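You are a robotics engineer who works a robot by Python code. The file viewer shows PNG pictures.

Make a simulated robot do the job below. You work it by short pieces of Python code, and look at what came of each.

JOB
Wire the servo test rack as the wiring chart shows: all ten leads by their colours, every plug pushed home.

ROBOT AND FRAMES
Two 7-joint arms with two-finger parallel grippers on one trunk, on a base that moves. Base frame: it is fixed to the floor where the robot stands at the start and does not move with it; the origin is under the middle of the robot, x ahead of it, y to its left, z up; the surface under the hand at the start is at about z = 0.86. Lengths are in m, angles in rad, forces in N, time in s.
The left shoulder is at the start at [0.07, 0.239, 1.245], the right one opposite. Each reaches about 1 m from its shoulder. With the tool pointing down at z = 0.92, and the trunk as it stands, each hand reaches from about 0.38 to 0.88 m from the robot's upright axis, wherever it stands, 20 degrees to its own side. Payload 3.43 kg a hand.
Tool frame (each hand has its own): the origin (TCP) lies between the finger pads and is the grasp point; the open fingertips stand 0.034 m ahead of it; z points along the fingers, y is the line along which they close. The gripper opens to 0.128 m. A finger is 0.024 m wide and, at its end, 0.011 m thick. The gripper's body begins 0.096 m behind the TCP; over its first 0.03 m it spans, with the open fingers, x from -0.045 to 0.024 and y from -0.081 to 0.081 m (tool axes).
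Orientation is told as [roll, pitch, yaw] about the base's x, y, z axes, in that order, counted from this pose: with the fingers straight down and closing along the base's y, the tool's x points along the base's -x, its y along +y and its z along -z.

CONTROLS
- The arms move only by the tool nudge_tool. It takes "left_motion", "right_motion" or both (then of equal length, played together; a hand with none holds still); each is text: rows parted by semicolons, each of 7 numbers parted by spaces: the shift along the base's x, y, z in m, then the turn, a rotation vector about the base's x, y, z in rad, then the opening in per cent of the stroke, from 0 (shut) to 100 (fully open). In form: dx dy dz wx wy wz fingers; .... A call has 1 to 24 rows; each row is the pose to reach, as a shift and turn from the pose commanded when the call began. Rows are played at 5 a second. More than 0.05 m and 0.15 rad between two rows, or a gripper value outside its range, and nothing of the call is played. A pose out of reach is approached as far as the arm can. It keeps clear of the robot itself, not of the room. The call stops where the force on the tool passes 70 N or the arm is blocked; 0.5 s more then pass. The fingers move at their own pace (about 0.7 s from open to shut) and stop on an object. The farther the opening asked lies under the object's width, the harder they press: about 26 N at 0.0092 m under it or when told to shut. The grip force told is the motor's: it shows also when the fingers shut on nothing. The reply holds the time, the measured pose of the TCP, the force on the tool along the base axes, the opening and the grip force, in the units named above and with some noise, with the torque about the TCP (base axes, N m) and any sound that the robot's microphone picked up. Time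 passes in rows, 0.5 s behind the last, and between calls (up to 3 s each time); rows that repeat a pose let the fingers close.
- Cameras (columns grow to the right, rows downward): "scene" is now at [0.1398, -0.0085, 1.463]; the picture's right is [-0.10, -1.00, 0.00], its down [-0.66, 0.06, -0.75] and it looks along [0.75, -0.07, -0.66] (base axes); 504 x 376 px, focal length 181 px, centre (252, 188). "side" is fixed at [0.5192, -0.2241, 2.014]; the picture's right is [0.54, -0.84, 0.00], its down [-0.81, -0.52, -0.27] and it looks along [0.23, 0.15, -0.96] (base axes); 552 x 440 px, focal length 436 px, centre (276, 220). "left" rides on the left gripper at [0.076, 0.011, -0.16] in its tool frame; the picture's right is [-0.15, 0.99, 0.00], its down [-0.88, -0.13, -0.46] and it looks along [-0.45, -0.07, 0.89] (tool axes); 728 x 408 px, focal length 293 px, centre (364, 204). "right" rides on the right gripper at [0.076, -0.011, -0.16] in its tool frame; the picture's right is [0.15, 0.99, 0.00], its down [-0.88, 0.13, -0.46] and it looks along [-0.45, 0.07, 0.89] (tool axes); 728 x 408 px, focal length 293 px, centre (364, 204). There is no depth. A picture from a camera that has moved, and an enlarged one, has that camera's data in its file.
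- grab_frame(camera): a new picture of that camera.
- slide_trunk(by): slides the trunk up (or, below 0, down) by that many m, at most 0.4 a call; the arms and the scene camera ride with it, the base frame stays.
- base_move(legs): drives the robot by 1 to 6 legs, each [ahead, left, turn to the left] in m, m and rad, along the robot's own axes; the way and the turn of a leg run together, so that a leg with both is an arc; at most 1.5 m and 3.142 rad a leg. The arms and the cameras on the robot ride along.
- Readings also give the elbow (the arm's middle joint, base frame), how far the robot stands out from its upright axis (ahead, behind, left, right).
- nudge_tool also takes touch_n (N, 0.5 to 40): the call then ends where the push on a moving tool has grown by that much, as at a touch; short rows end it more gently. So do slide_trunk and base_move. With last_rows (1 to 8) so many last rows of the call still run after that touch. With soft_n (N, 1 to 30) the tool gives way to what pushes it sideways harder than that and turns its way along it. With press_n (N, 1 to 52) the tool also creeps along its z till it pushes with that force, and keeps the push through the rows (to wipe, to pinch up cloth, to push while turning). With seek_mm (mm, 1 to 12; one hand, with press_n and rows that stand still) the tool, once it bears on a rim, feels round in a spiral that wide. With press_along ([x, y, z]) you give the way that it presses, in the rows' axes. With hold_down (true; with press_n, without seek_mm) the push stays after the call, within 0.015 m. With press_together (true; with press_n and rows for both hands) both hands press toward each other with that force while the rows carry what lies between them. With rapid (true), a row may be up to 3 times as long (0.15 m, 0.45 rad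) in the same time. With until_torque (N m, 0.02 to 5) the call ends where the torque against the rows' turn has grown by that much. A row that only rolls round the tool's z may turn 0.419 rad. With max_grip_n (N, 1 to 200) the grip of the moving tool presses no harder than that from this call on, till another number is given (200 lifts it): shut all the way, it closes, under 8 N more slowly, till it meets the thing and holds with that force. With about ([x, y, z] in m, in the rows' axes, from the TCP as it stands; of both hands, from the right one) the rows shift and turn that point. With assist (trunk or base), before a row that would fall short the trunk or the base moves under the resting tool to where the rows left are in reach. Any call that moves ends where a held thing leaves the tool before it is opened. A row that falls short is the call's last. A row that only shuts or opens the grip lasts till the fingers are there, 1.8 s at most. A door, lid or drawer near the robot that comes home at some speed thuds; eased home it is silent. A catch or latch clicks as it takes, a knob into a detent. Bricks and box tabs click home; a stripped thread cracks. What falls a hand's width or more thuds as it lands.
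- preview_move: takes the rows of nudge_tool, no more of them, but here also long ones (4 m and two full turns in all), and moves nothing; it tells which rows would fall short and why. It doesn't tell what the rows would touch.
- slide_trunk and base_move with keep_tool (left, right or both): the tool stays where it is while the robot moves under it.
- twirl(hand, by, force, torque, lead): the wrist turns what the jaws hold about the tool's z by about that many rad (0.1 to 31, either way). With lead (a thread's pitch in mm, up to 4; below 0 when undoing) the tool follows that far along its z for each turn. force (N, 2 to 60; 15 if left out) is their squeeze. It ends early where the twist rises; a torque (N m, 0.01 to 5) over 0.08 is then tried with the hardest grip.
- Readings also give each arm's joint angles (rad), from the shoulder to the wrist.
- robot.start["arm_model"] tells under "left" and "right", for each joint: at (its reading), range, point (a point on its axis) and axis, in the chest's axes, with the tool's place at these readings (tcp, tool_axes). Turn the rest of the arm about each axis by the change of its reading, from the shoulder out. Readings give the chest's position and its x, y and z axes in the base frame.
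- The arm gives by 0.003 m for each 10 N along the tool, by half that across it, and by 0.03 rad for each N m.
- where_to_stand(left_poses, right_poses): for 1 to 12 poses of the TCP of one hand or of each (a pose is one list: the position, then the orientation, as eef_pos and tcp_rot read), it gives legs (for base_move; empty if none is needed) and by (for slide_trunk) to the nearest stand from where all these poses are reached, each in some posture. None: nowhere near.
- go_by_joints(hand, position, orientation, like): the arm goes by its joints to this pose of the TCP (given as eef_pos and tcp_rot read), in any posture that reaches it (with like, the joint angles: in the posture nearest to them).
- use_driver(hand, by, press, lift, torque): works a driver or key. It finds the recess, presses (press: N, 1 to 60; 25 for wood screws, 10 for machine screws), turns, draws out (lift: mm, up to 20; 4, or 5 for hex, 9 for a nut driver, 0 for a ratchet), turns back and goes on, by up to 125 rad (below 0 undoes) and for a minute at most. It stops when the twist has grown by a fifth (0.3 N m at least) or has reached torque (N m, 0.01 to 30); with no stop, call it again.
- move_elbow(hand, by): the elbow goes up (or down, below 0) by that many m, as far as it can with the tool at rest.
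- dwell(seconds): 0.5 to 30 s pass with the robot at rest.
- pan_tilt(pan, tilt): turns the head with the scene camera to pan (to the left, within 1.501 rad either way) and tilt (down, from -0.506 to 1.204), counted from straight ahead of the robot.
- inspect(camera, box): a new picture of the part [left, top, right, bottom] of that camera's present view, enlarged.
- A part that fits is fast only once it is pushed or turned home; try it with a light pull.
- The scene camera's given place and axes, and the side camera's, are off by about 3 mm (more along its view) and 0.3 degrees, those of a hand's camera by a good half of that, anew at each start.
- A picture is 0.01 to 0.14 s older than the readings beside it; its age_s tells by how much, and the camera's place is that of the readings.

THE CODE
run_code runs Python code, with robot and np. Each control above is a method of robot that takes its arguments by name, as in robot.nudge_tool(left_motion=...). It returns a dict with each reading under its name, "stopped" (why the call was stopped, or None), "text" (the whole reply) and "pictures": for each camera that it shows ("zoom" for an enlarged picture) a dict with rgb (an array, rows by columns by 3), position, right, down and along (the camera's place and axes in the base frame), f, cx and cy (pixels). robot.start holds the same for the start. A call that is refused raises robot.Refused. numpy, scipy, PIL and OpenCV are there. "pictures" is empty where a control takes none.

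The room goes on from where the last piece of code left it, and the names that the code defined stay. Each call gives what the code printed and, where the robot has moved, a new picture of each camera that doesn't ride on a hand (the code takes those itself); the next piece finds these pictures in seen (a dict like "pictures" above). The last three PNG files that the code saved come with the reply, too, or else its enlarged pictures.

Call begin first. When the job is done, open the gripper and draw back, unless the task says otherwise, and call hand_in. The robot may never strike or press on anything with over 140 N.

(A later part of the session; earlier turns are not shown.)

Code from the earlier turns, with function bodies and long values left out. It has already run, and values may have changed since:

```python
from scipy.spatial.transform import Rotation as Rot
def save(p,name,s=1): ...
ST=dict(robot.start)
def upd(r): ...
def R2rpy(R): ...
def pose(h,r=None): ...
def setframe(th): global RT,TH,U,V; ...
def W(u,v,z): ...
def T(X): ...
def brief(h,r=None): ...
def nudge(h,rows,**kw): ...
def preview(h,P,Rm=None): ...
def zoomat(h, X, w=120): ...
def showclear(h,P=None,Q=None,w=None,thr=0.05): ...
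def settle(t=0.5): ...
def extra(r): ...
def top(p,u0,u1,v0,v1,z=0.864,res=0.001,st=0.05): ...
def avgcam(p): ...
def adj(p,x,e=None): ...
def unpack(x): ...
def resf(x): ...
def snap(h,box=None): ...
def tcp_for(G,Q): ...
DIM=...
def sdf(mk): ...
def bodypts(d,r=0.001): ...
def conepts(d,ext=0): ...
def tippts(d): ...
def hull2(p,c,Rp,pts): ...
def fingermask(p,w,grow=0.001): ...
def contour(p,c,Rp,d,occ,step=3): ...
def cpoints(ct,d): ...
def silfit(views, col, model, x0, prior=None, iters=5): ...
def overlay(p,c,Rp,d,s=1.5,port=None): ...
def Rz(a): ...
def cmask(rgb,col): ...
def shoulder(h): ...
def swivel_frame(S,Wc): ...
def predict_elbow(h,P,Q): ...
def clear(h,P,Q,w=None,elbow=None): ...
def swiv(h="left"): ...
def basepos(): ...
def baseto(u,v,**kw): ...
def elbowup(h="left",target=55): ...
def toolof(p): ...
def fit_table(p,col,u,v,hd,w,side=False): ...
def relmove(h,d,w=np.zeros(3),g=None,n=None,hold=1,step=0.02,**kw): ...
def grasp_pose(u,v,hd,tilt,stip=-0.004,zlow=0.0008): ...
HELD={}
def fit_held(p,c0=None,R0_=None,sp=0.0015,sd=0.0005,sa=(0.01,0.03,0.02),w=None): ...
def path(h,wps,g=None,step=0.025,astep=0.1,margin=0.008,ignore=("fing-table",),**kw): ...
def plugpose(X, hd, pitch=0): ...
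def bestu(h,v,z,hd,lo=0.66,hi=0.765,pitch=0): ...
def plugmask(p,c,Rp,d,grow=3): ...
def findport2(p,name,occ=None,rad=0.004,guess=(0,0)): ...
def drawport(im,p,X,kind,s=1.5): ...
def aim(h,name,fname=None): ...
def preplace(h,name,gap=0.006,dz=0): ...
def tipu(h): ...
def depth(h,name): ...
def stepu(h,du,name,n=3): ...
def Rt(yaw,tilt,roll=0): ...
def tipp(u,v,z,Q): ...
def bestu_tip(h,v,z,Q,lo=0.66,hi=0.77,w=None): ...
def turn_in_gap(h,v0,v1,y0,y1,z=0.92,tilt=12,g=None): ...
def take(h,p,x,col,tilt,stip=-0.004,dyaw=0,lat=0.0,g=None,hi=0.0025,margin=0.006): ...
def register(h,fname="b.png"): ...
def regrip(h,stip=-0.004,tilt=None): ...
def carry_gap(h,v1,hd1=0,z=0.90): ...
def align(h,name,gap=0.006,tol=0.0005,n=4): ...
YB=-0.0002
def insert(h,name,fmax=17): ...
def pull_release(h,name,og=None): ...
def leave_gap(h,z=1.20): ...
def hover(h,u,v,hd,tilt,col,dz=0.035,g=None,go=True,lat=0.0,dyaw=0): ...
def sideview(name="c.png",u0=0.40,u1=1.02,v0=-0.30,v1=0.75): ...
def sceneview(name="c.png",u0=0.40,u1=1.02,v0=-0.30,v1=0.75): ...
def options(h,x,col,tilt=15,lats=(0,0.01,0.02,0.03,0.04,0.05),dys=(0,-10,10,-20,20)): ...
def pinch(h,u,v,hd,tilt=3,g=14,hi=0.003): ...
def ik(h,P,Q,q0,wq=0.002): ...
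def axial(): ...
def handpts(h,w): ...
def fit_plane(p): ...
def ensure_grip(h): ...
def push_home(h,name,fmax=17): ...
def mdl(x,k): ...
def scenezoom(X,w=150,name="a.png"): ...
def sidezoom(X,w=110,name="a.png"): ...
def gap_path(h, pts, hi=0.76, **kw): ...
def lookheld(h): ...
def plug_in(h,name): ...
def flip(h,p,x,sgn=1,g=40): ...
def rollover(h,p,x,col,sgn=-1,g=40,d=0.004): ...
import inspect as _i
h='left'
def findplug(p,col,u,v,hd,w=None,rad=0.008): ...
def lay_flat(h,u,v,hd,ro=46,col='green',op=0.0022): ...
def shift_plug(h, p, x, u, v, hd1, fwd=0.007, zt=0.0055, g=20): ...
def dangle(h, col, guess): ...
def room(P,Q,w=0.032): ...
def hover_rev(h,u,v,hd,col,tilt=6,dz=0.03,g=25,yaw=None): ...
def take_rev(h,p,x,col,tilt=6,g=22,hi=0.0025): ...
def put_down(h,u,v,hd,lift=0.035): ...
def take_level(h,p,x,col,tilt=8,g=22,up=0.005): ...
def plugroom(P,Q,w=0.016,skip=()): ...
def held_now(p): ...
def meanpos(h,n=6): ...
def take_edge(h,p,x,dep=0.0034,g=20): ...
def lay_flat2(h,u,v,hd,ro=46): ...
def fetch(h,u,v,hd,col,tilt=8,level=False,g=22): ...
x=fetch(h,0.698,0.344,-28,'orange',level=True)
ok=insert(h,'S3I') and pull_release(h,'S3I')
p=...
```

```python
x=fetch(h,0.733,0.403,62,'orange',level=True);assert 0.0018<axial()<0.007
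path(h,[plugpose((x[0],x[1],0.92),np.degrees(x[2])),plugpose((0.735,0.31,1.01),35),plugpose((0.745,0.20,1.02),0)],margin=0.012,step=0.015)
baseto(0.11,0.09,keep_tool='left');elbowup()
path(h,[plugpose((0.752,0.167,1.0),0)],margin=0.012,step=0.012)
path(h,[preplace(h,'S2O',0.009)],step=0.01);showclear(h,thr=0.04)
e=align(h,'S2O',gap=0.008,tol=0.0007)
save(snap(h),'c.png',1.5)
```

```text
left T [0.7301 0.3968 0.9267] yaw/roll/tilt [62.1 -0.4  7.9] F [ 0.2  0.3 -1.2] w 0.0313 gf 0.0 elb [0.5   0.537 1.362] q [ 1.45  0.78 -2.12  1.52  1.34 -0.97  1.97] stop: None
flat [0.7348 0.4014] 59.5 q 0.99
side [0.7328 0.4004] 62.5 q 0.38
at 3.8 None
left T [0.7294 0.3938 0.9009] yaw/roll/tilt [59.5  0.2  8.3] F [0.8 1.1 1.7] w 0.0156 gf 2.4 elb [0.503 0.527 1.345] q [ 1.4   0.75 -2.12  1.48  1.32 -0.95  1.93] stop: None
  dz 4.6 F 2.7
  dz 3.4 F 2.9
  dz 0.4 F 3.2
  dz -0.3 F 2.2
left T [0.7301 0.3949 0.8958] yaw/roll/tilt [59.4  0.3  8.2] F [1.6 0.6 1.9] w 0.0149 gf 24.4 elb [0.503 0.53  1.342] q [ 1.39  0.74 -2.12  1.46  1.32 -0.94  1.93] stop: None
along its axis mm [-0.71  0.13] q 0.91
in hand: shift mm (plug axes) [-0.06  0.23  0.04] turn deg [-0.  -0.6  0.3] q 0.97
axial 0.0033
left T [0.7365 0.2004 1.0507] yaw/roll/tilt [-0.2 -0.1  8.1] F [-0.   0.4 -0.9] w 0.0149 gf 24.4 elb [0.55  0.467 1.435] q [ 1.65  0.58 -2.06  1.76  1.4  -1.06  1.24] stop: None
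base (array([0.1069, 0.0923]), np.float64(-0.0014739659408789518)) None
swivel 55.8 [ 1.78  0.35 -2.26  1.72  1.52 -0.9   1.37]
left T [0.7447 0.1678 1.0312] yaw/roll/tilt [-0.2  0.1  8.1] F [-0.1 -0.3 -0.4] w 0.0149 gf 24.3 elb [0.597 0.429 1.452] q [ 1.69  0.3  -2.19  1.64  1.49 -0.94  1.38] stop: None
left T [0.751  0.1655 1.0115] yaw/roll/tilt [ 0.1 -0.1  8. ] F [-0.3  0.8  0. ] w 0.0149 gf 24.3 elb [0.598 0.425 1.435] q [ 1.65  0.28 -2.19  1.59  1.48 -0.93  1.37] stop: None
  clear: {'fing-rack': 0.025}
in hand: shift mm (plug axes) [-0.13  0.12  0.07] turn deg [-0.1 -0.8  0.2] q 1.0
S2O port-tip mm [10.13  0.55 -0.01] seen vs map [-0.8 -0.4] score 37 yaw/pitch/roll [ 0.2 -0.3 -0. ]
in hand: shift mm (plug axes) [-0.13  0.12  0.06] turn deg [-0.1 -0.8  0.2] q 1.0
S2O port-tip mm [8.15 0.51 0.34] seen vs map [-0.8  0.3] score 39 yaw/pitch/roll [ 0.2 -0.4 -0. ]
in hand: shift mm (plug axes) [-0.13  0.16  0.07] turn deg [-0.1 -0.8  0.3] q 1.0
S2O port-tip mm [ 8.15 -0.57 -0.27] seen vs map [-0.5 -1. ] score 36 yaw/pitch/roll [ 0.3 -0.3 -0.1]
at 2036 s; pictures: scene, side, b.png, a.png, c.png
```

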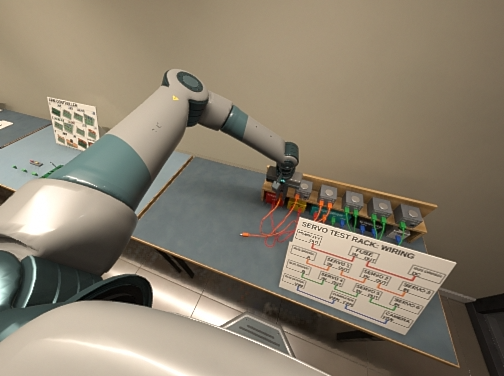

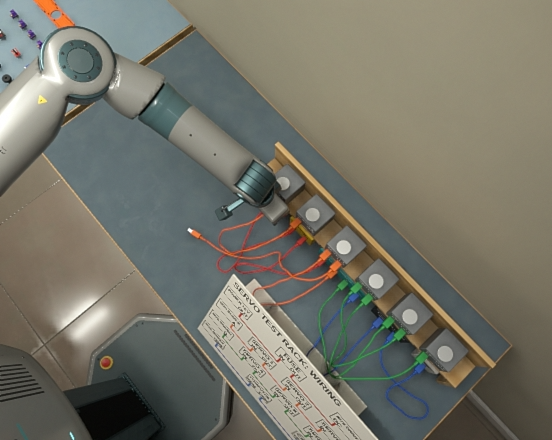

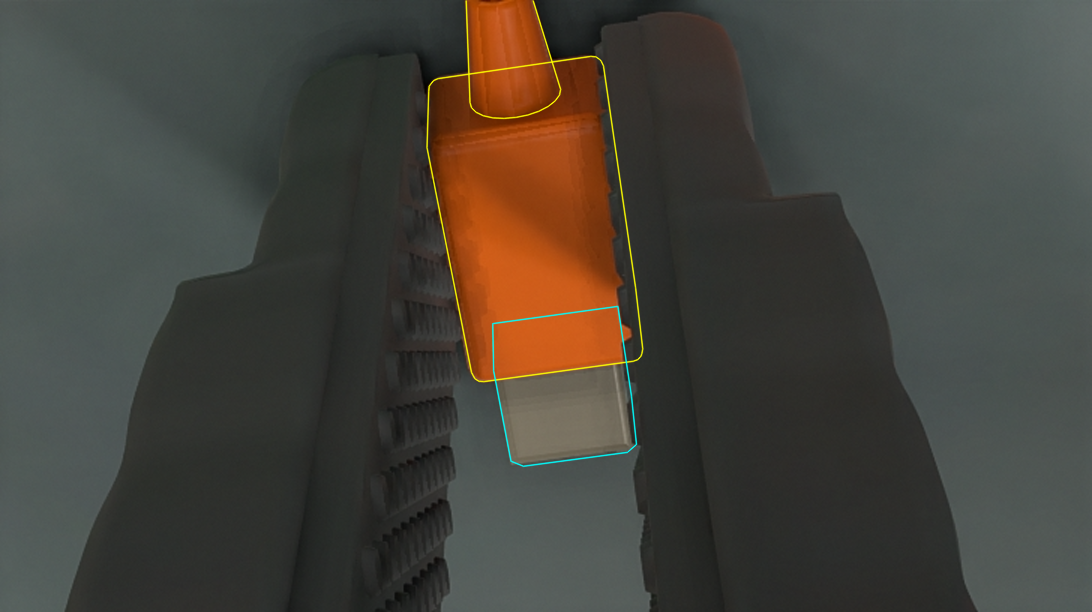

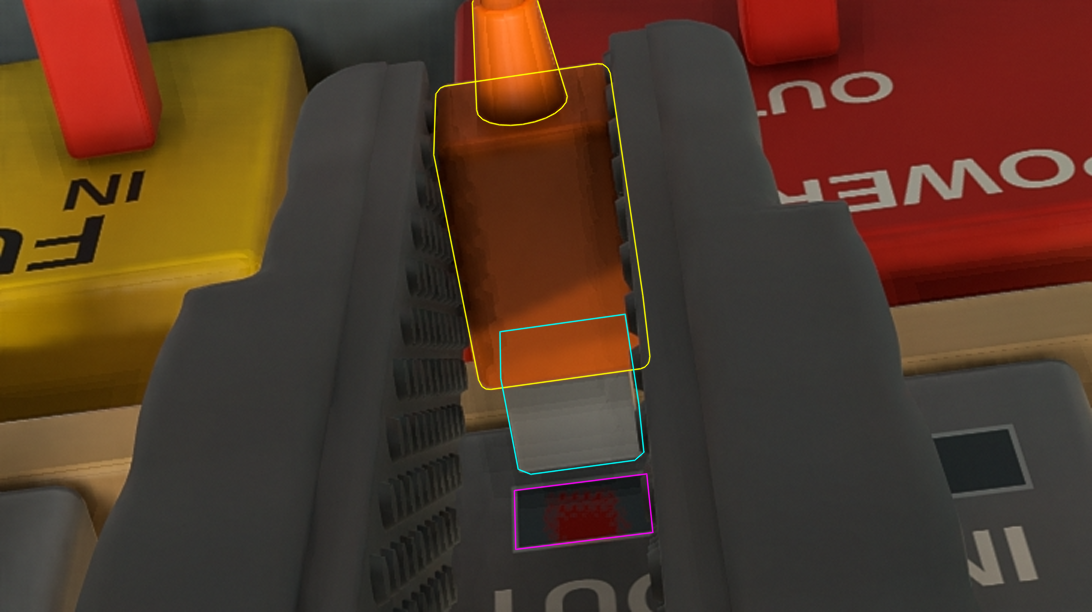

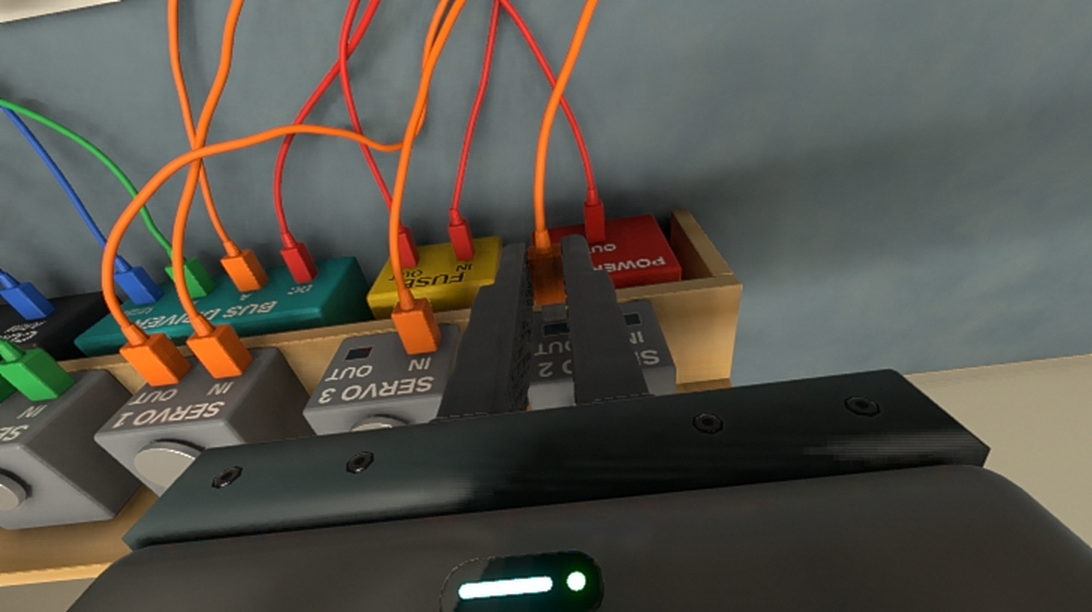

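```python
ok=insert(h,'S2O') and pull_release(h,'S2O');print(ok)
if ok:
    path(h,[tipp(0.745,0.17,1.06,Rt(0,8)),tipp(0.65,0.28,1.03,Rt(0,0))],margin=0.012);settle()
    p=snap(h);save(p,'a.png',1.5);sidezoom((0.64,0.15,0.89),150,'c.png')
```

```text
first stop: depth 4.1 F [-4.8 -1.4  1.3]
  du 0.0015 depth 6.0 F [-4.5  1.4  0.8]
  du 0.0015 depth 6.4 F [-4.5  0.   1.7]
  du 0.0015 depth 5.7 F [-7.4  0.5  0.7]
  du 0.0015 depth 6.2 F [-9.7  0.9  1.2]
  du 0.0015 depth 8.6 F [-10.1   0.6   0.9]
  | heard: snap
  du 0.0015 depth 12.1 F [-8.4  0.1  3.4]
  du 0.0012 depth 11.3 F [-7.6  0.6  1.1]
  du 0.0012 depth 11.4 F [-10.7  -0.4   3.8]
  du -0.003 depth 11.4 F [-5.7  0.8  0.3]
  du -0.0012 depth 11.5 F [-2.7 -1.1 -0.7]
  du -0.0012 depth 11.5 F [-0.8 -2.4 -1.2]
  du -0.0012 depth 11.4 F [ 2.1 -1.7 -1.1]
  du 0.001 depth 11.4 F [ 0.8 -2.8  0.1]
pull test 11.4 11.4 True
True
left T [0.6485 0.2781 1.0629] yaw/roll/tilt [0.2 0.  0.2] F [ 0.2 -0.  -0.3] w 0.0231 gf 0.1 elb [0.546 0.555 1.471] q [ 1.76  0.61 -2.18  1.98  1.52 -1.05  1.34] stop: None
at 2052 s; pictures: scene, side, b.png, a.png, c.png
```

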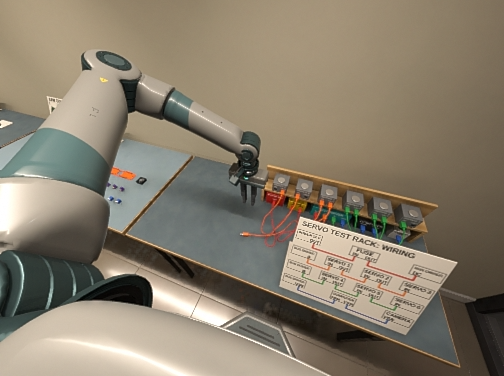

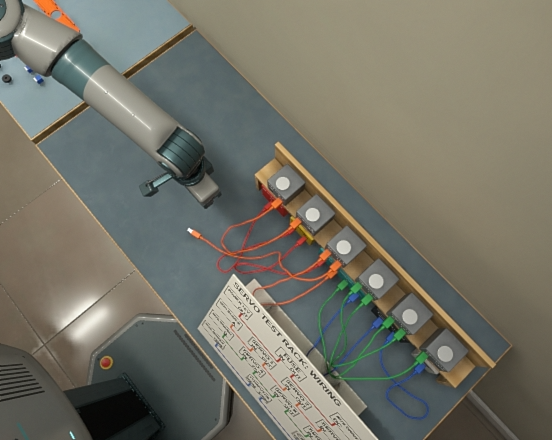

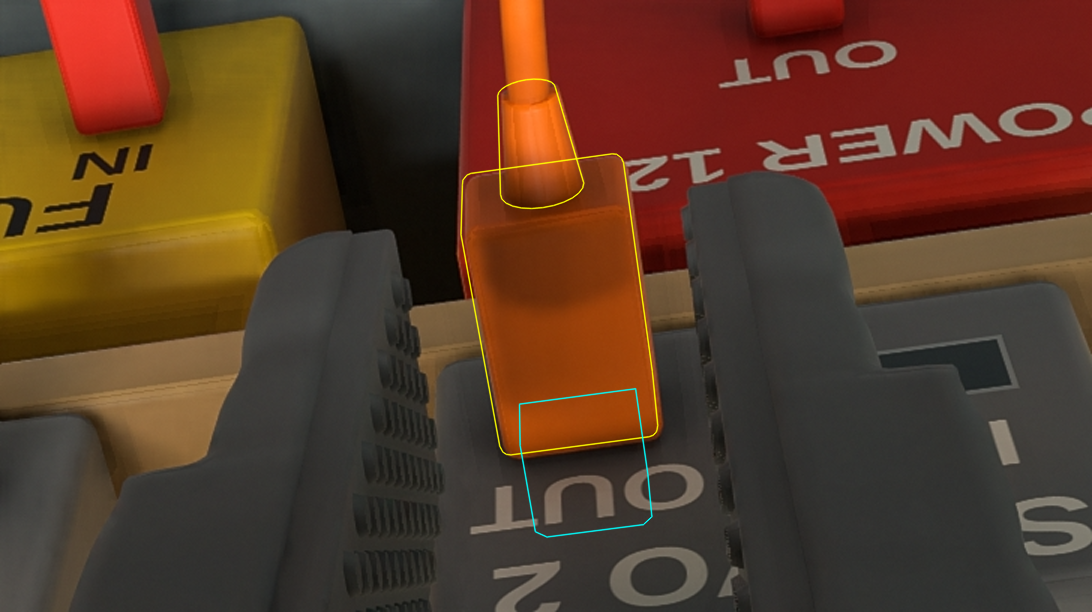

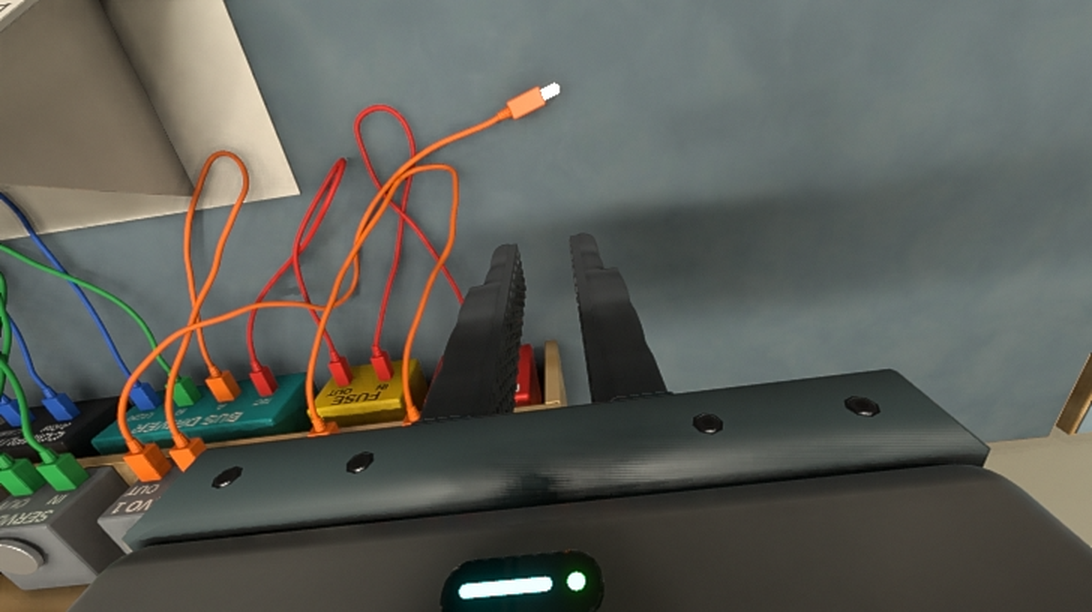

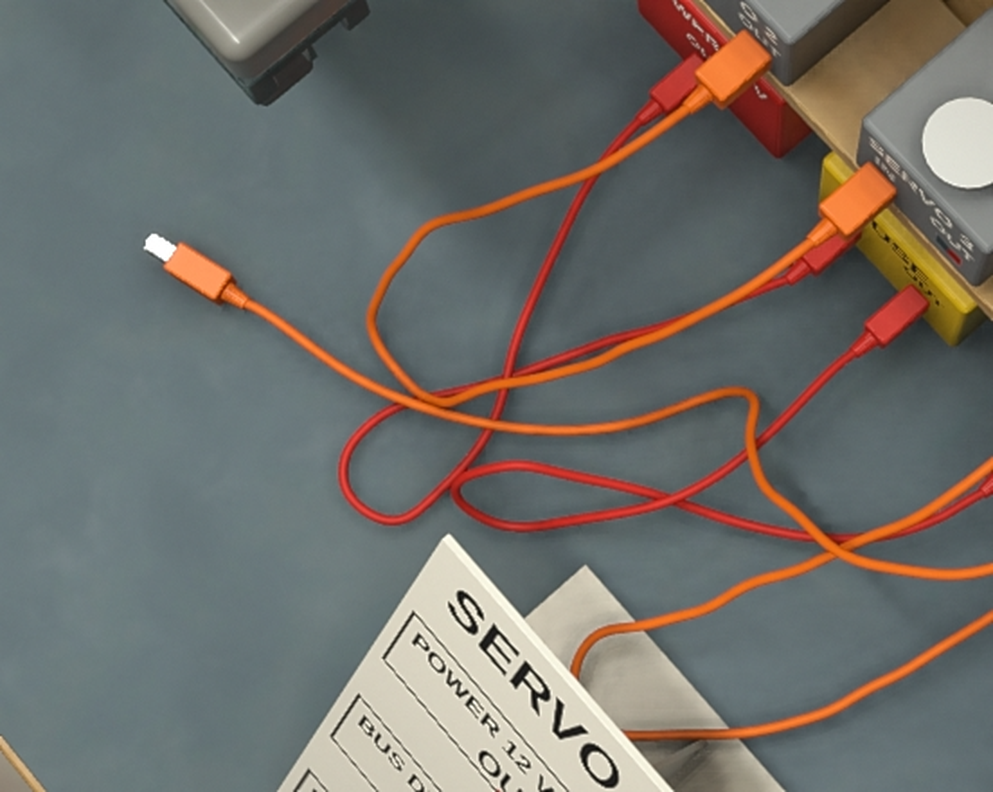

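```python
Rx90=Rot.from_euler('x',90,degrees=True).as_matrix()
def side_held(u,v,hd,tilt,stip=-0.005):
    Pg,Qg=grasp_pose(u,v,hd,tilt,stip)
    HELD.clear();HELD.update(col='orange',tilt=tilt,c=Qg.T@(W(u,v,0.86+DIM['orange']['W']/2-0.0002)-Pg),R=Qg.T@RT@Rz(np.radians(hd))@Rx90);return Pg,Qg
for tl in (10,15,20):
    Pg,Qg=side_held(0.585,0.273,104,tl);print('tilt',tl,'grasp',room(Pg,Qg,0.026))
    for gap in (0.009,-0.012):
        P,Q=preplace(h,'S2I',gap);print('  ',gap,np.round(T(P),3),'z',np.round(T(Q[:,2]),2),room(P,Q,0.02),plugroom(P,Q,0.02));showclear(h,P,Q,0.02,thr=0.06)
Pg,Qg=side_held(0.585,0.273,104,15)
P,Q=preplace(h,'S2I',-0.012);P2,Q2=preplace(h,'S2I',0.05)
print(robot.where_to_stand(left_poses=[list(map(float,np.r_[P,R2rpy(Q)])),list(map(float,np.r_[P2,R2rpy(Q2)]))])['text'])
preview(h,P2+[0,0.05,0.05],Q2);preview(h,P,Q)
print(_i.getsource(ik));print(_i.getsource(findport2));print(YB);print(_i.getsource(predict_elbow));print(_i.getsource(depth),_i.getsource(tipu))
for j in robot.start['arm_model']['left']['joints'] if 'joints' in robot.start['arm_model']['left'] else []: print(j['range'])
```

```text
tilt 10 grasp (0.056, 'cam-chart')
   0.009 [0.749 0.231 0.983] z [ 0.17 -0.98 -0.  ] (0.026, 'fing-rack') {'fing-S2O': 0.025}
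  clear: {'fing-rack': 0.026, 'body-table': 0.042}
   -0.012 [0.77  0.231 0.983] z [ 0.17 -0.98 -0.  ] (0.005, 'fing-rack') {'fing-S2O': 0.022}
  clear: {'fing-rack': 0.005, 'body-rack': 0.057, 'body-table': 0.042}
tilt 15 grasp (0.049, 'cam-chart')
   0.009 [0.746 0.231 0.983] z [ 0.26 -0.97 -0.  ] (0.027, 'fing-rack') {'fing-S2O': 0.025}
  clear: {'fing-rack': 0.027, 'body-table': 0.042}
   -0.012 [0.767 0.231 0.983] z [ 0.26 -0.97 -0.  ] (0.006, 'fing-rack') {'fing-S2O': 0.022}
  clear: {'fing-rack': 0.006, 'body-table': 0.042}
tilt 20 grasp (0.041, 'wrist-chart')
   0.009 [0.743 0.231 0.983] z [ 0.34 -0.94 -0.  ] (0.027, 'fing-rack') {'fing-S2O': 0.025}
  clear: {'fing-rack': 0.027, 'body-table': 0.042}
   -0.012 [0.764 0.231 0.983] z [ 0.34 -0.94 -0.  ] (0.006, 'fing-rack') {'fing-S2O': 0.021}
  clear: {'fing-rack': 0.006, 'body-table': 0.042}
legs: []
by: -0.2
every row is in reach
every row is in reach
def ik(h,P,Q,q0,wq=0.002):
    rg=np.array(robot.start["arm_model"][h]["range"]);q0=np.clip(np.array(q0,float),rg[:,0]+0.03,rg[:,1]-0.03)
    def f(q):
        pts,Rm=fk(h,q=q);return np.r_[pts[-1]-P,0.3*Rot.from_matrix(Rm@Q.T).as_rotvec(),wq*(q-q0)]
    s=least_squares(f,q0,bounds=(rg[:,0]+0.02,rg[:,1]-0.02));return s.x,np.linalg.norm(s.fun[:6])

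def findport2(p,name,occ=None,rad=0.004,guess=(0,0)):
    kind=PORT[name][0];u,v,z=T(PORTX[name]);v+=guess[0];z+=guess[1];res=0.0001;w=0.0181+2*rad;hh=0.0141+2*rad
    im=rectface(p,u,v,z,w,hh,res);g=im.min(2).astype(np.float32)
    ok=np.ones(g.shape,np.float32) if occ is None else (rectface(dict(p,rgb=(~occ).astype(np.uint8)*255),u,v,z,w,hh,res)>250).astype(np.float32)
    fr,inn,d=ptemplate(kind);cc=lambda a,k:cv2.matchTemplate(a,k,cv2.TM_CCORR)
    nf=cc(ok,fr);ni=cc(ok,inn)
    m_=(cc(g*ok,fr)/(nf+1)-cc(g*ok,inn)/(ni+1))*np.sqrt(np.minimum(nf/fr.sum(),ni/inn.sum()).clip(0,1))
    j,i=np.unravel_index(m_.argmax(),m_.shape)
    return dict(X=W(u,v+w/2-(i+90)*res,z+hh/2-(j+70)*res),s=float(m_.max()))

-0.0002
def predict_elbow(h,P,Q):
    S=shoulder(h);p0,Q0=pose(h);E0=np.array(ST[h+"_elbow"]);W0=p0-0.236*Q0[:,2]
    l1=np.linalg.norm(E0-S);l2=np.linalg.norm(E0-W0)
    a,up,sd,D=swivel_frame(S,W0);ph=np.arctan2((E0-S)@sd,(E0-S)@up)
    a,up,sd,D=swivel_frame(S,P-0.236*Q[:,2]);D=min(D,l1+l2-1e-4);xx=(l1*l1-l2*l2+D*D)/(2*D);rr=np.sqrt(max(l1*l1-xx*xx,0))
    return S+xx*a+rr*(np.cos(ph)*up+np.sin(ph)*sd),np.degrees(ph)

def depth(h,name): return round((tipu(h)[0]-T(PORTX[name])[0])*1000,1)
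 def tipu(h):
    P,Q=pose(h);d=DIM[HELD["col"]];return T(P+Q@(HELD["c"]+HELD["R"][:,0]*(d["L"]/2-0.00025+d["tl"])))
at 2052 s; pictures: scene, side
```

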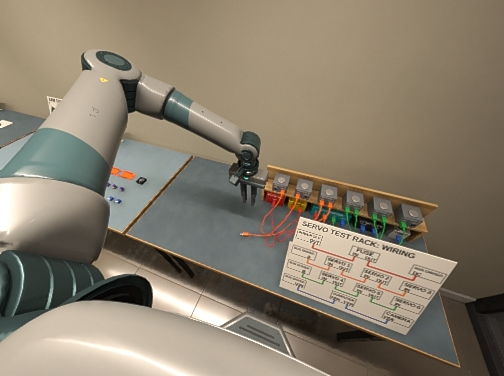

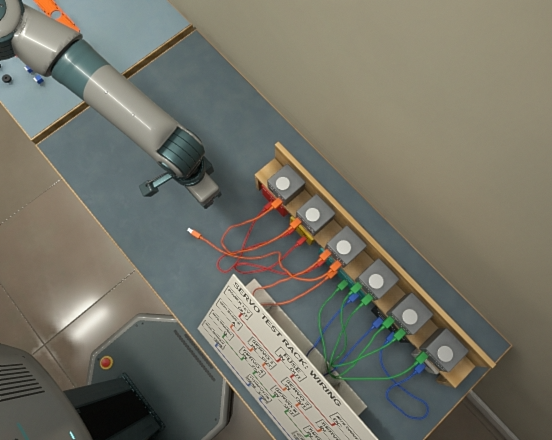

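```python
print(np.round(robot.start['arm_model'][h]['range'],2).tolist(),ST['trunk travel left (down, up)'],np.round(T(shoulder(h)),3))
q=np.array(ST[h+'_joint angles'])
def rollpose(X,hd,ro):
    # held plug at X with this heading; ro=90: as it lay (on its side), ro=0: flat
    Rp=RT@Rz(np.radians(hd))@Rot.from_euler('x',ro,degrees=True).as_matrix();Q=Rp@HELD['R'].T;return W(*X)-Q@HELD['c'],Q
for dv in (0,0.1):
  for dzz in (0,0.12):
    q=np.array(ST[h+'_joint angles']);print('base +v',dv,'trunk down',dzz)
    for X,hd,ro in [((0.66,0.27,1.0),40,90),((0.70,0.26,1.03),0,90),((0.71,0.25,1.03),0,60),((0.72,0.24,1.02),0,30),((0.73,0.22,1.0),0,0),((0.781,0.202,0.983),0,0)]:
        P,Q=rollpose(X,hd,ro);q,er=ik(h,P-W(0,dv,0)+[0,0,dzz],Q,q);print('  ',X,hd,ro,np.round(q,2),round(er,4))
```

```text
[[-1.15, 2.97], [-0.4, 2.57], [-2.57, 2.57], [0.03, 2.51], [-2.86, 2.86], [-2.01, 2.01], [-3.0, 3.0]] [-0.899, 0.041] [0.178 0.331 1.418]
base +v 0 trunk down 0
   (0.66, 0.27, 1.0) 40 90 [ 1.62  0.51 -2.12  2.02  1.15 -1.25  2.34] 0.0
   (0.7, 0.26, 1.03) 0 90 [ 1.74  0.57 -2.19  2.01  1.17 -1.02  1.58] 0.0
   (0.71, 0.25, 1.03) 0 60 [ 1.62  0.85 -2.12  1.95  1.32 -0.5   1.27] 0.0
   (0.72, 0.24, 1.02) 0 30 [ 0.89  0.96 -1.34  1.71  2.16 -0.52  0.21] 0.0001
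   (0.73, 0.22, 1.0) 0 0 [ 0.48  0.68 -0.84  1.3   2.65 -0.93 -0.38] 0.0
   (0.781, 0.202, 0.983) 0 0 [ 0.58  0.55 -0.87  1.05  2.63 -1.02 -0.4 ] 0.0
base +v 0 trunk down 0.12
   (0.66, 0.27, 1.0) 40 90 [ 1.9   0.52 -2.13  2.11  1.41 -1.26  2.28] 0.0
   (0.7, 0.26, 1.03) 0 90 [ 1.95  0.61 -2.11  2.07  1.42 -1.11  1.47] 0.0
   (0.71, 0.25, 1.03) 0 60 [ 1.8   0.91 -2.01  2.04  1.56 -0.7   1.18] 0.0
   (0.72, 0.24, 1.02) 0 30 [ 1.23  1.06 -1.53  1.89  2.17 -0.5   0.44] 0.0001
   (0.73, 0.22, 1.0) 0 0 [ 0.6   0.86 -0.93  1.61  2.71 -0.73 -0.2 ] 0.0
   (0.781, 0.202, 0.983) 0 0 [ 0.69  0.73 -0.96  1.41  2.69 -0.8  -0.21] 0.0
base +v 0.1 trunk down 0
   (0.66, 0.27, 1.0) 40 90 [ 1.62  0.27 -2.1   1.91  1.24 -1.27  2.44] 0.0
   (0.7, 0.26, 1.03) 0 90 [ 1.72  0.34 -2.14  1.92  1.22 -1.05  1.71] 0.0
   (0.71, 0.25, 1.03) 0 60 [ 1.57  0.64 -2.06  1.95  1.11 -0.58  1.61] 0.0
   (0.72, 0.24, 1.02) 0 30 [ 0.97  0.81 -1.46  1.77  1.81 -0.38  0.61] 0.0001
   (0.73, 0.22, 1.0) 0 0 [ 0.43  0.51 -0.75  1.37  2.39 -0.8  -0.22] 0.0
   (0.781, 0.202, 0.983) 0 0 [ 0.53  0.39 -0.76  1.12  2.4  -0.9  -0.28] 0.0
base +v 0.1 trunk down 0.12
   (0.66, 0.27, 1.0) 40 90 [ 1.89  0.27 -2.08  2.    1.5  -1.25  2.39] 0.0
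   (0.7, 0.26, 1.03) 0 90 [ 1.93  0.38 -2.06  1.98  1.47 -1.12  1.61] 0.0
   (0.71, 0.25, 1.03) 0 60 [ 1.77  0.69 -1.98  2.04  1.39 -0.7   1.51] 0.0
   (0.72, 0.24, 1.02) 0 30 [ 1.32  0.88 -1.66  1.94  1.78 -0.35  0.9 ] 0.0001
   (0.73, 0.22, 1.0) 0 0 [ 0.55  0.66 -0.83  1.68  2.36 -0.61  0.06] 0.0001
   (0.781, 0.202, 0.983) 0 0 [ 0.62  0.55 -0.84  1.46  2.36 -0.7   0.01] 0.0
at 2052 s; pictures: none, as the robot has not moved
```

```python
baseto(0.08,-0.12,keep_tool='left');elbowup()
path(h,[tipp(0.60,0.30,0.97,Rt(50,10)),tipp(0.585,0.28,0.94,Rt(100,15))],g=22,margin=0.012)
Pg,Qg=grasp_pose(0.585,0.273,104,15,-0.005);path(h,[(Pg+[0,0,0.035],Qg)],g=22,margin=0.008);settle()
p=zoomat(h,W(0.585,0.273,0.868),160);x,flat=findplug(p,'orange',0.585,0.273,104);assert not flat
hd=np.degrees(x[2]);Pg,Qg=side_held(x[0],x[1],hd,15);Pc,Qc=toolof(p);g=21
assert room(Pg,Qg,0.027)[0]>0.01
relmove(h,Pg-Pc+[0,0,0.02],Rot.from_matrix(Qg@Qc.T).as_rotvec(),g=g,hold=2)
r=nudge(h,[[0,0,-0.003*k,0,0,0,g] for k in range(1,6)],touch_n=3);settle();print('at',round((pose(h)[0][2]-Pg[2])*1000,1),r['stopped'])
try:
    nudge(h,[[0,0,0,0,0,0,0]]*8,max_grip_n=2.5);brief(h)
    for i in range(10):
        r=nudge(h,[[0,0,-0.0013,0,0,0,0]]*2);dz=pose(h)[0][2]-Pg[2];F=ST[h+"_wrist_force"][2];print("  dz",round(dz*1000,1),"F",F)
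        if dz<-0.0003 or F>9: break
finally:
    nudge(h,[[0,0,0,0,0,0,0]]*4,max_grip_n=200)
dz=meanpos(h)[2]-Pg[2];print('final dz',round(dz,4));brief(h)
relmove(h,[0,0,0.008]);settle();p=register(h);print(axial(),HELD['c'])
```

```text
base (array([ 0.0814, -0.1213]), np.float64(-0.0014739659408789518)) None
swivel 57.1 [ 1.93  0.92 -2.45  1.81  1.67 -0.95  0.77]
left T [0.5871 0.2723 0.9723] yaw/roll/tilt [100.1  -0.2  15. ] F [0.3 0.1 0. ] w 0.0281 gf 0.1 elb [0.425 0.448 1.375] q [ 1.48  0.94 -2.07  1.92  1.21 -1.31  2.85] stop: None
left T [0.5863 0.2583 0.9331] yaw/roll/tilt [104.1   0.   15.2] F [ 0.5 -0.3  0. ] w 0.0281 gf 0.1 elb [0.442 0.435 1.349] q [ 1.4   0.88 -2.06  1.85  1.19 -1.27  2.93] stop: None
flat [0.5835 0.2725] 108.4 q 0.33
side [0.5852 0.2706] 106.0 q 0.97
at 3.7 None
left T [0.5894 0.2586 0.9005] yaw/roll/tilt [106.2   0.3  15. ] F [ 0.4  0.3 -0.3] w 0.0129 gf 4.4 elb [0.443 0.425 1.328] q [ 1.33  0.86 -2.05  1.77  1.18 -1.23  2.94] stop: None
  dz 3.5 F 0.7
  dz 3.4 F 2.8
  dz 0.3 F 2.4
  dz 0.1 F 3.7
  dz 0.6 F 3.0
  dz 0.3 F 5.6
  dz 0.3 F 9.2
final dz 0.0002
left T [0.5884 0.2591 0.8969] yaw/roll/tilt [106.1  -0.1  15.1] F [-0.1  1.6 10.2] w 0.0119 gf 26.2 elb [0.445 0.421 1.326] q [ 1.32  0.84 -2.06  1.76  1.17 -1.22  2.95] stop: None
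along its axis mm [ 0.68 -0.01] q 1.0
in hand: shift mm (plug axes) [-0.    0.   -0.03] turn deg [-0. -0. -0.] q 1.0
0.005682113424540763 [-0.0065 -0.0005  0.0318]
at 2080 s; pictures: scene, side, a.png, b.png
```

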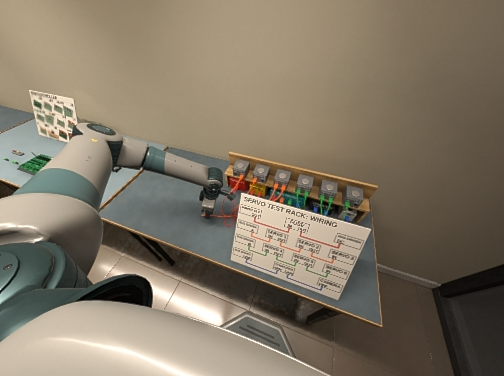

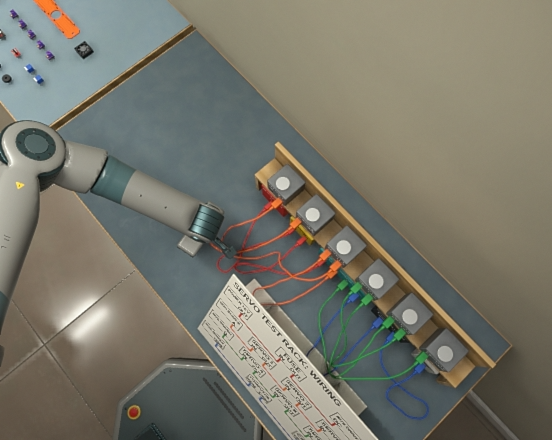

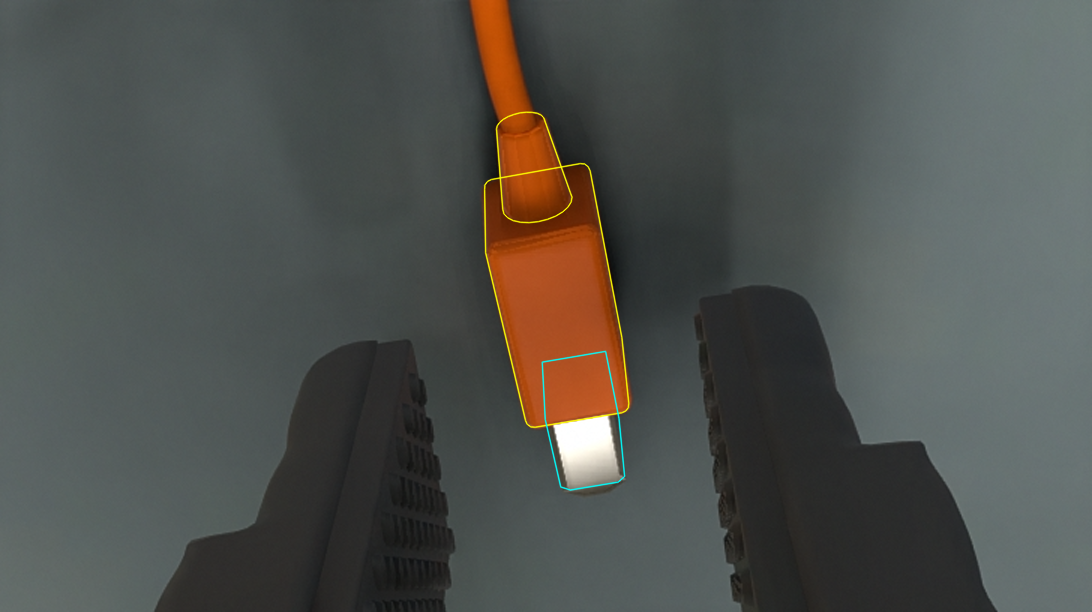

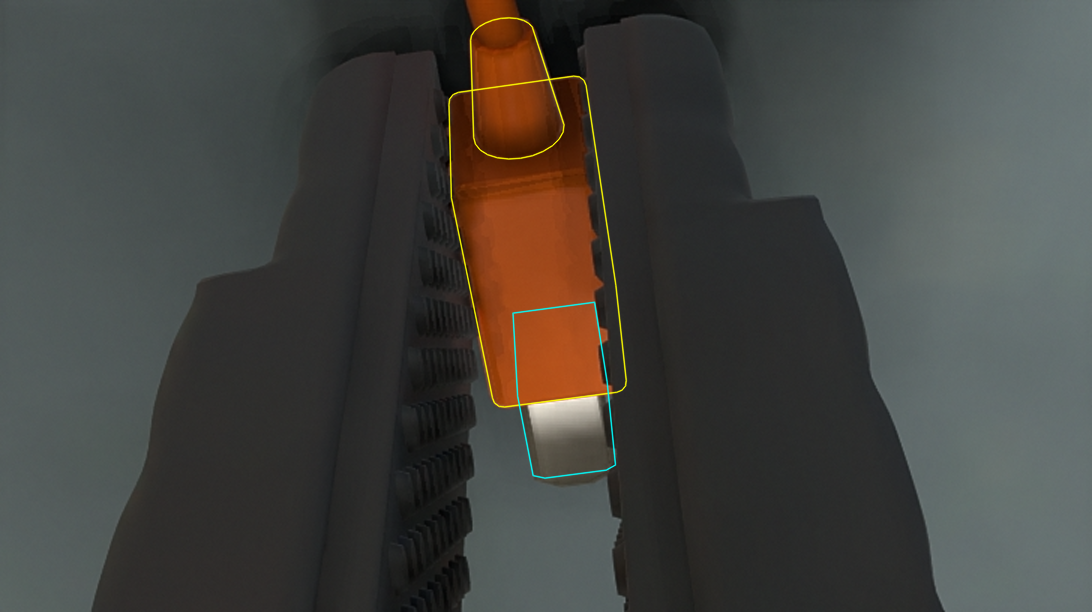

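```python
HELD['c']=HELD['c']+0.0007*HELD['R'][:,1];p=register(h);print(axial())
path(h,[rollpose((0.59,0.265,0.93),100,90),rollpose((0.62,0.26,1.03),55,90),rollpose((0.68,0.26,1.06),0,90)],margin=0.012,step=0.015)
baseto(0.10,0.21,keep_tool='left');brief(h)
r=upd(robot.slide_trunk(by=-0.08,keep_tool='left'));extra(r);brief(h);showclear(h,thr=0.1)
for X,ro in [((0.69,0.255,1.05),60),((0.70,0.25,1.04),35),((0.71,0.245,1.03),15),((0.72,0.24,1.02),0)]:
    path(h,[rollpose(X,0,ro)],margin=0.015,astep=0.06);showclear(h,thr=0.1)
settle();save(snap(h),'a.png',1.5);scenezoom((0.68,0.28,1.0),220,'c.png')
```

```text
along its axis mm [-0.64 -0.01] q 0.98
in hand: shift mm (plug axes) [ 0.02 -0.01 -0.15] turn deg [-0.   0.2 -0. ] q 1.0
0.005042232076921417
left T [0.665  0.26   1.0876] yaw/roll/tilt [ 0.1 -0.2 14.8] F [-0.5 -0.4 -0.5] w 0.0119 gf 25.8 elb [0.382 0.483 1.447] q [ 1.79  1.07 -2.15  1.98  1.28 -1.02  1.  ] stop: None
base (array([0.1018, 0.2123]), np.float64(0.0015260340591210508)) None
left T [0.6632 0.2656 1.0881] yaw/roll/tilt [ 0.3  0.  14.9] F [ 0.1 -0.5 -0.2] w 0.0119 gf 25.8 elb [0.582 0.582 1.442] q [ 1.66  0.37 -1.98  1.98  1.22 -1.22  1.72] stop: None
left T [0.6632 0.2654 1.0886] yaw/roll/tilt [ 0.4  0.  14.9] F [-0.1  0.2  0.3] w 0.0119 gf 26.0 elb [0.572 0.588 1.421] q [ 1.78  0.39 -1.9   2.02  1.38 -1.28  1.67] stop: None
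  clear: {}
left T [0.6784 0.2689 1.0741] yaw/roll/tilt [  0.2 -30.1  14.9] F [ 0.8 -0.9  0.1] w 0.0119 gf 25.7 elb [0.52  0.702 1.335] q [ 1.59  0.69 -1.79  2.07  1.26 -0.83  1.56] stop: None
  clear: {'fing-rack': 0.098}
left T [0.6856 0.2749 1.055 ] yaw/roll/tilt [ -0.2 -54.8  14.9] F [0.1 0.5 0.1] w 0.0119 gf 25.8 elb [0.474 0.753 1.276] q [ 1.4   0.84 -1.77  2.    1.48 -0.35  1.21] stop: None
  clear: {'fing-rack': 0.091}
left T [0.6963 0.2721 1.0365] yaw/roll/tilt [ -0.4 -75.3  15.7] F [ 0.   0.2 -0.6] w 0.0119 gf 25.5 elb [0.41  0.749 1.141] q [ 0.86  0.83 -1.24  1.84  2.17 -0.37  0.34] stop: None
  clear: {'fing-rack': 0.079}
left T [0.7061 0.2681 1.0206] yaw/roll/tilt [ 29.5 -89.8 -14.8] F [1.1 0.4 0.2] w 0.0119 gf 25.9 elb [0.373 0.698 1.05 ] q [ 0.56  0.67 -0.9   1.65  2.44 -0.6  -0.04] stop: None
  clear: {'fing-rack': 0.069, 'body-table': 0.08}
at 2103 s; pictures: scene, side, b.png, a.png, c.png
```

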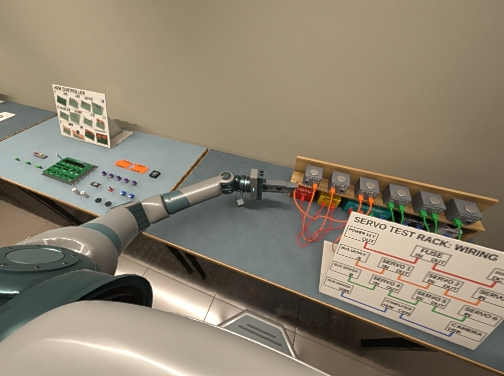

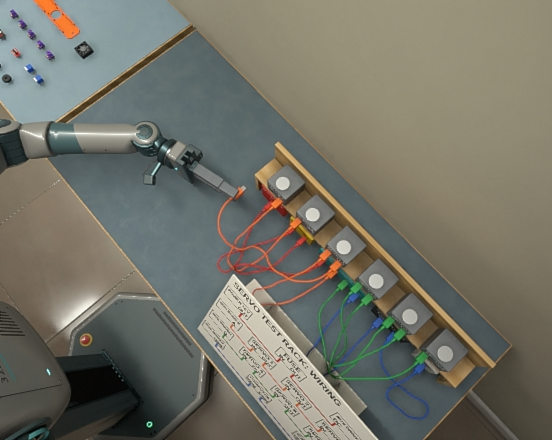

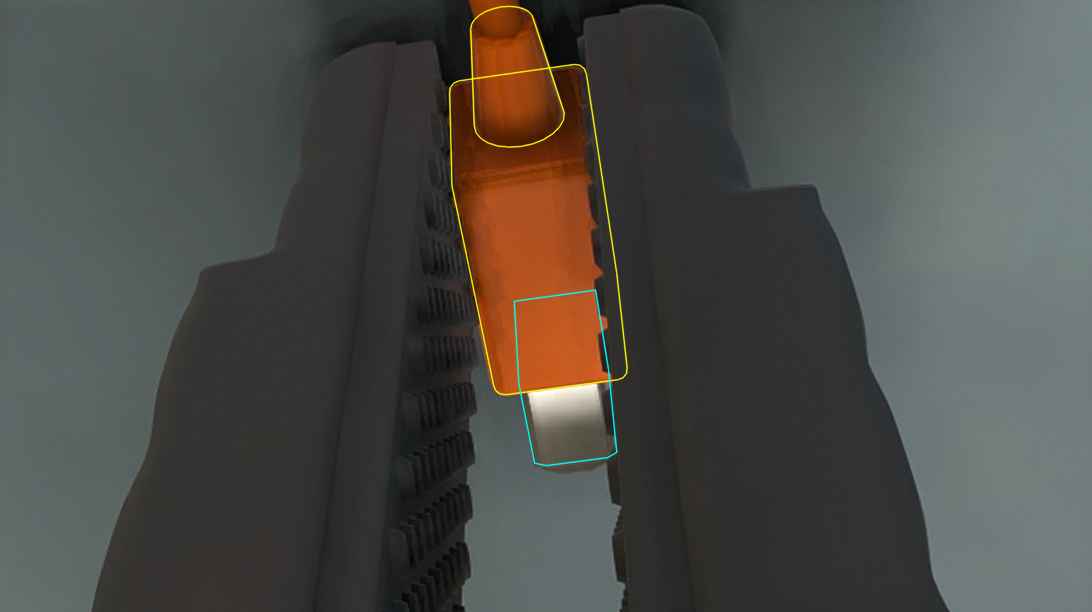

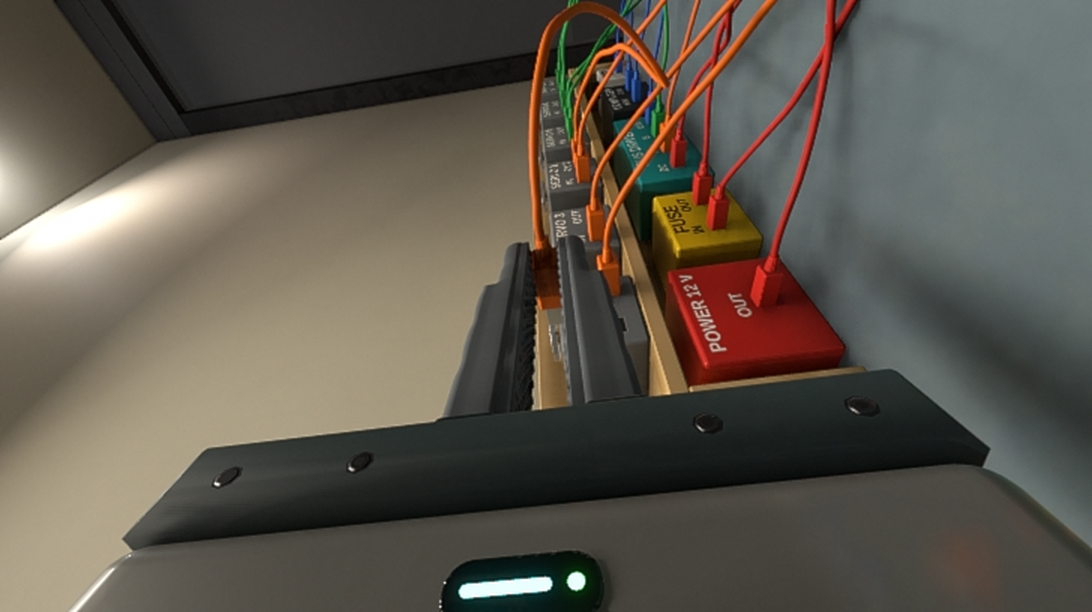

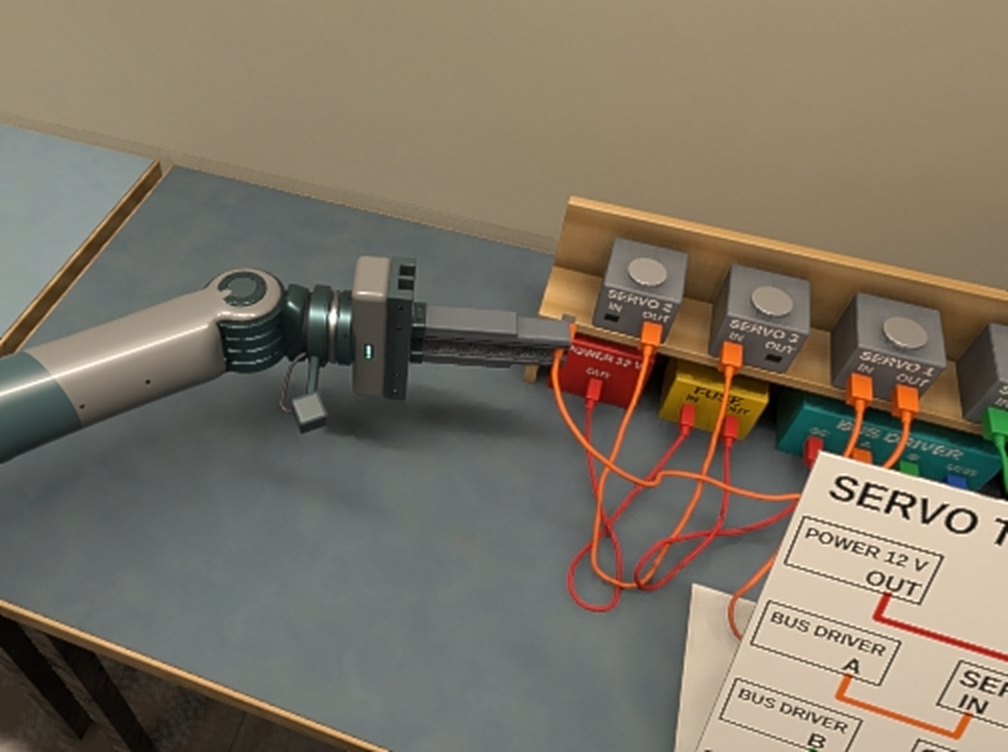

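```python
path(h,[rollpose((0.74,0.225,0.99),0,0)],margin=0.015,step=0.012,touch_n=8);showclear(h,thr=0.1)
path(h,[preplace(h,'S2I',0.011)],margin=0.015,step=0.008,touch_n=8);showclear(h,thr=0.1)
for i in range(3):
    settle();e,Rp,f,tip=aim(h,'S2I','a.png')
scenezoom((0.77,0.2,0.98),70,'b.png');sidezoom((0.77,0.2,0.98),60,'c.png')
```

```text
left T [0.7243 0.2517 0.9891] yaw/roll/tilt [ 29.9 -89.8 -14.8] F [-0.1 -0.5 -0.4] w 0.0119 gf 26.4 elb [0.383 0.671 1.032] q [ 0.56  0.59 -0.88  1.53  2.43 -0.64 -0.09] stop: None
  clear: {'fing-rack': 0.048, 'fing-table': 0.099, 'body-rack': 0.096, 'body-table': 0.048, 'cam-table': 0.082, 'wrist-table': 0.072, 'neck-table': 0.084, 'fore-table': 0.08}
left T [0.7443 0.232  0.9821] yaw/roll/tilt [ 177.8  -89.8 -162.7] F [-0.2  0.6  0.5] w 0.0119 gf 25.5 elb [0.398 0.646 1.03 ] q [ 0.59  0.52 -0.9   1.44  2.44 -0.66 -0.13] stop: None
  clear: {'fing-rack': 0.028, 'fing-table': 0.092, 'body-rack': 0.068, 'body-table': 0.041, 'cam-table': 0.074, 'wrist-table': 0.063, 'neck-table': 0.075, 'fore-table': 0.071}
in hand: shift mm (plug axes) [-0.1  -0.02  0.09] turn deg [0.  0.  0.3] q 0.58
S2I port-tip mm [10.65 -2.14  1.35] seen vs map [-0.5  1. ] score 56 yaw/pitch/roll [ 0.4 -0.1 -0.2]
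in hand: shift mm (plug axes) [-0.1  -0.03 -0.43] turn deg [-0.  -0.4  0.5] q 0.62
S2I port-tip mm [10.85 -1.87  1.81] seen vs map [-0.5  1. ] score 60 yaw/pitch/roll [ 0.7 -0.5 -0.3]
in hand: shift mm (plug axes) [-0.08 -0.04 -0.58] turn deg [-0.  -0.   0.4] q 0.63
  using the pose from the grasp
S2I port-tip mm [10.78 -1.55  1.76] seen vs map [-0.4  1. ] score 61 yaw/pitch/roll [ 0.1  0.  -0.3]
at 2108 s; pictures: scene, side, a.png, b.png, c.png
```

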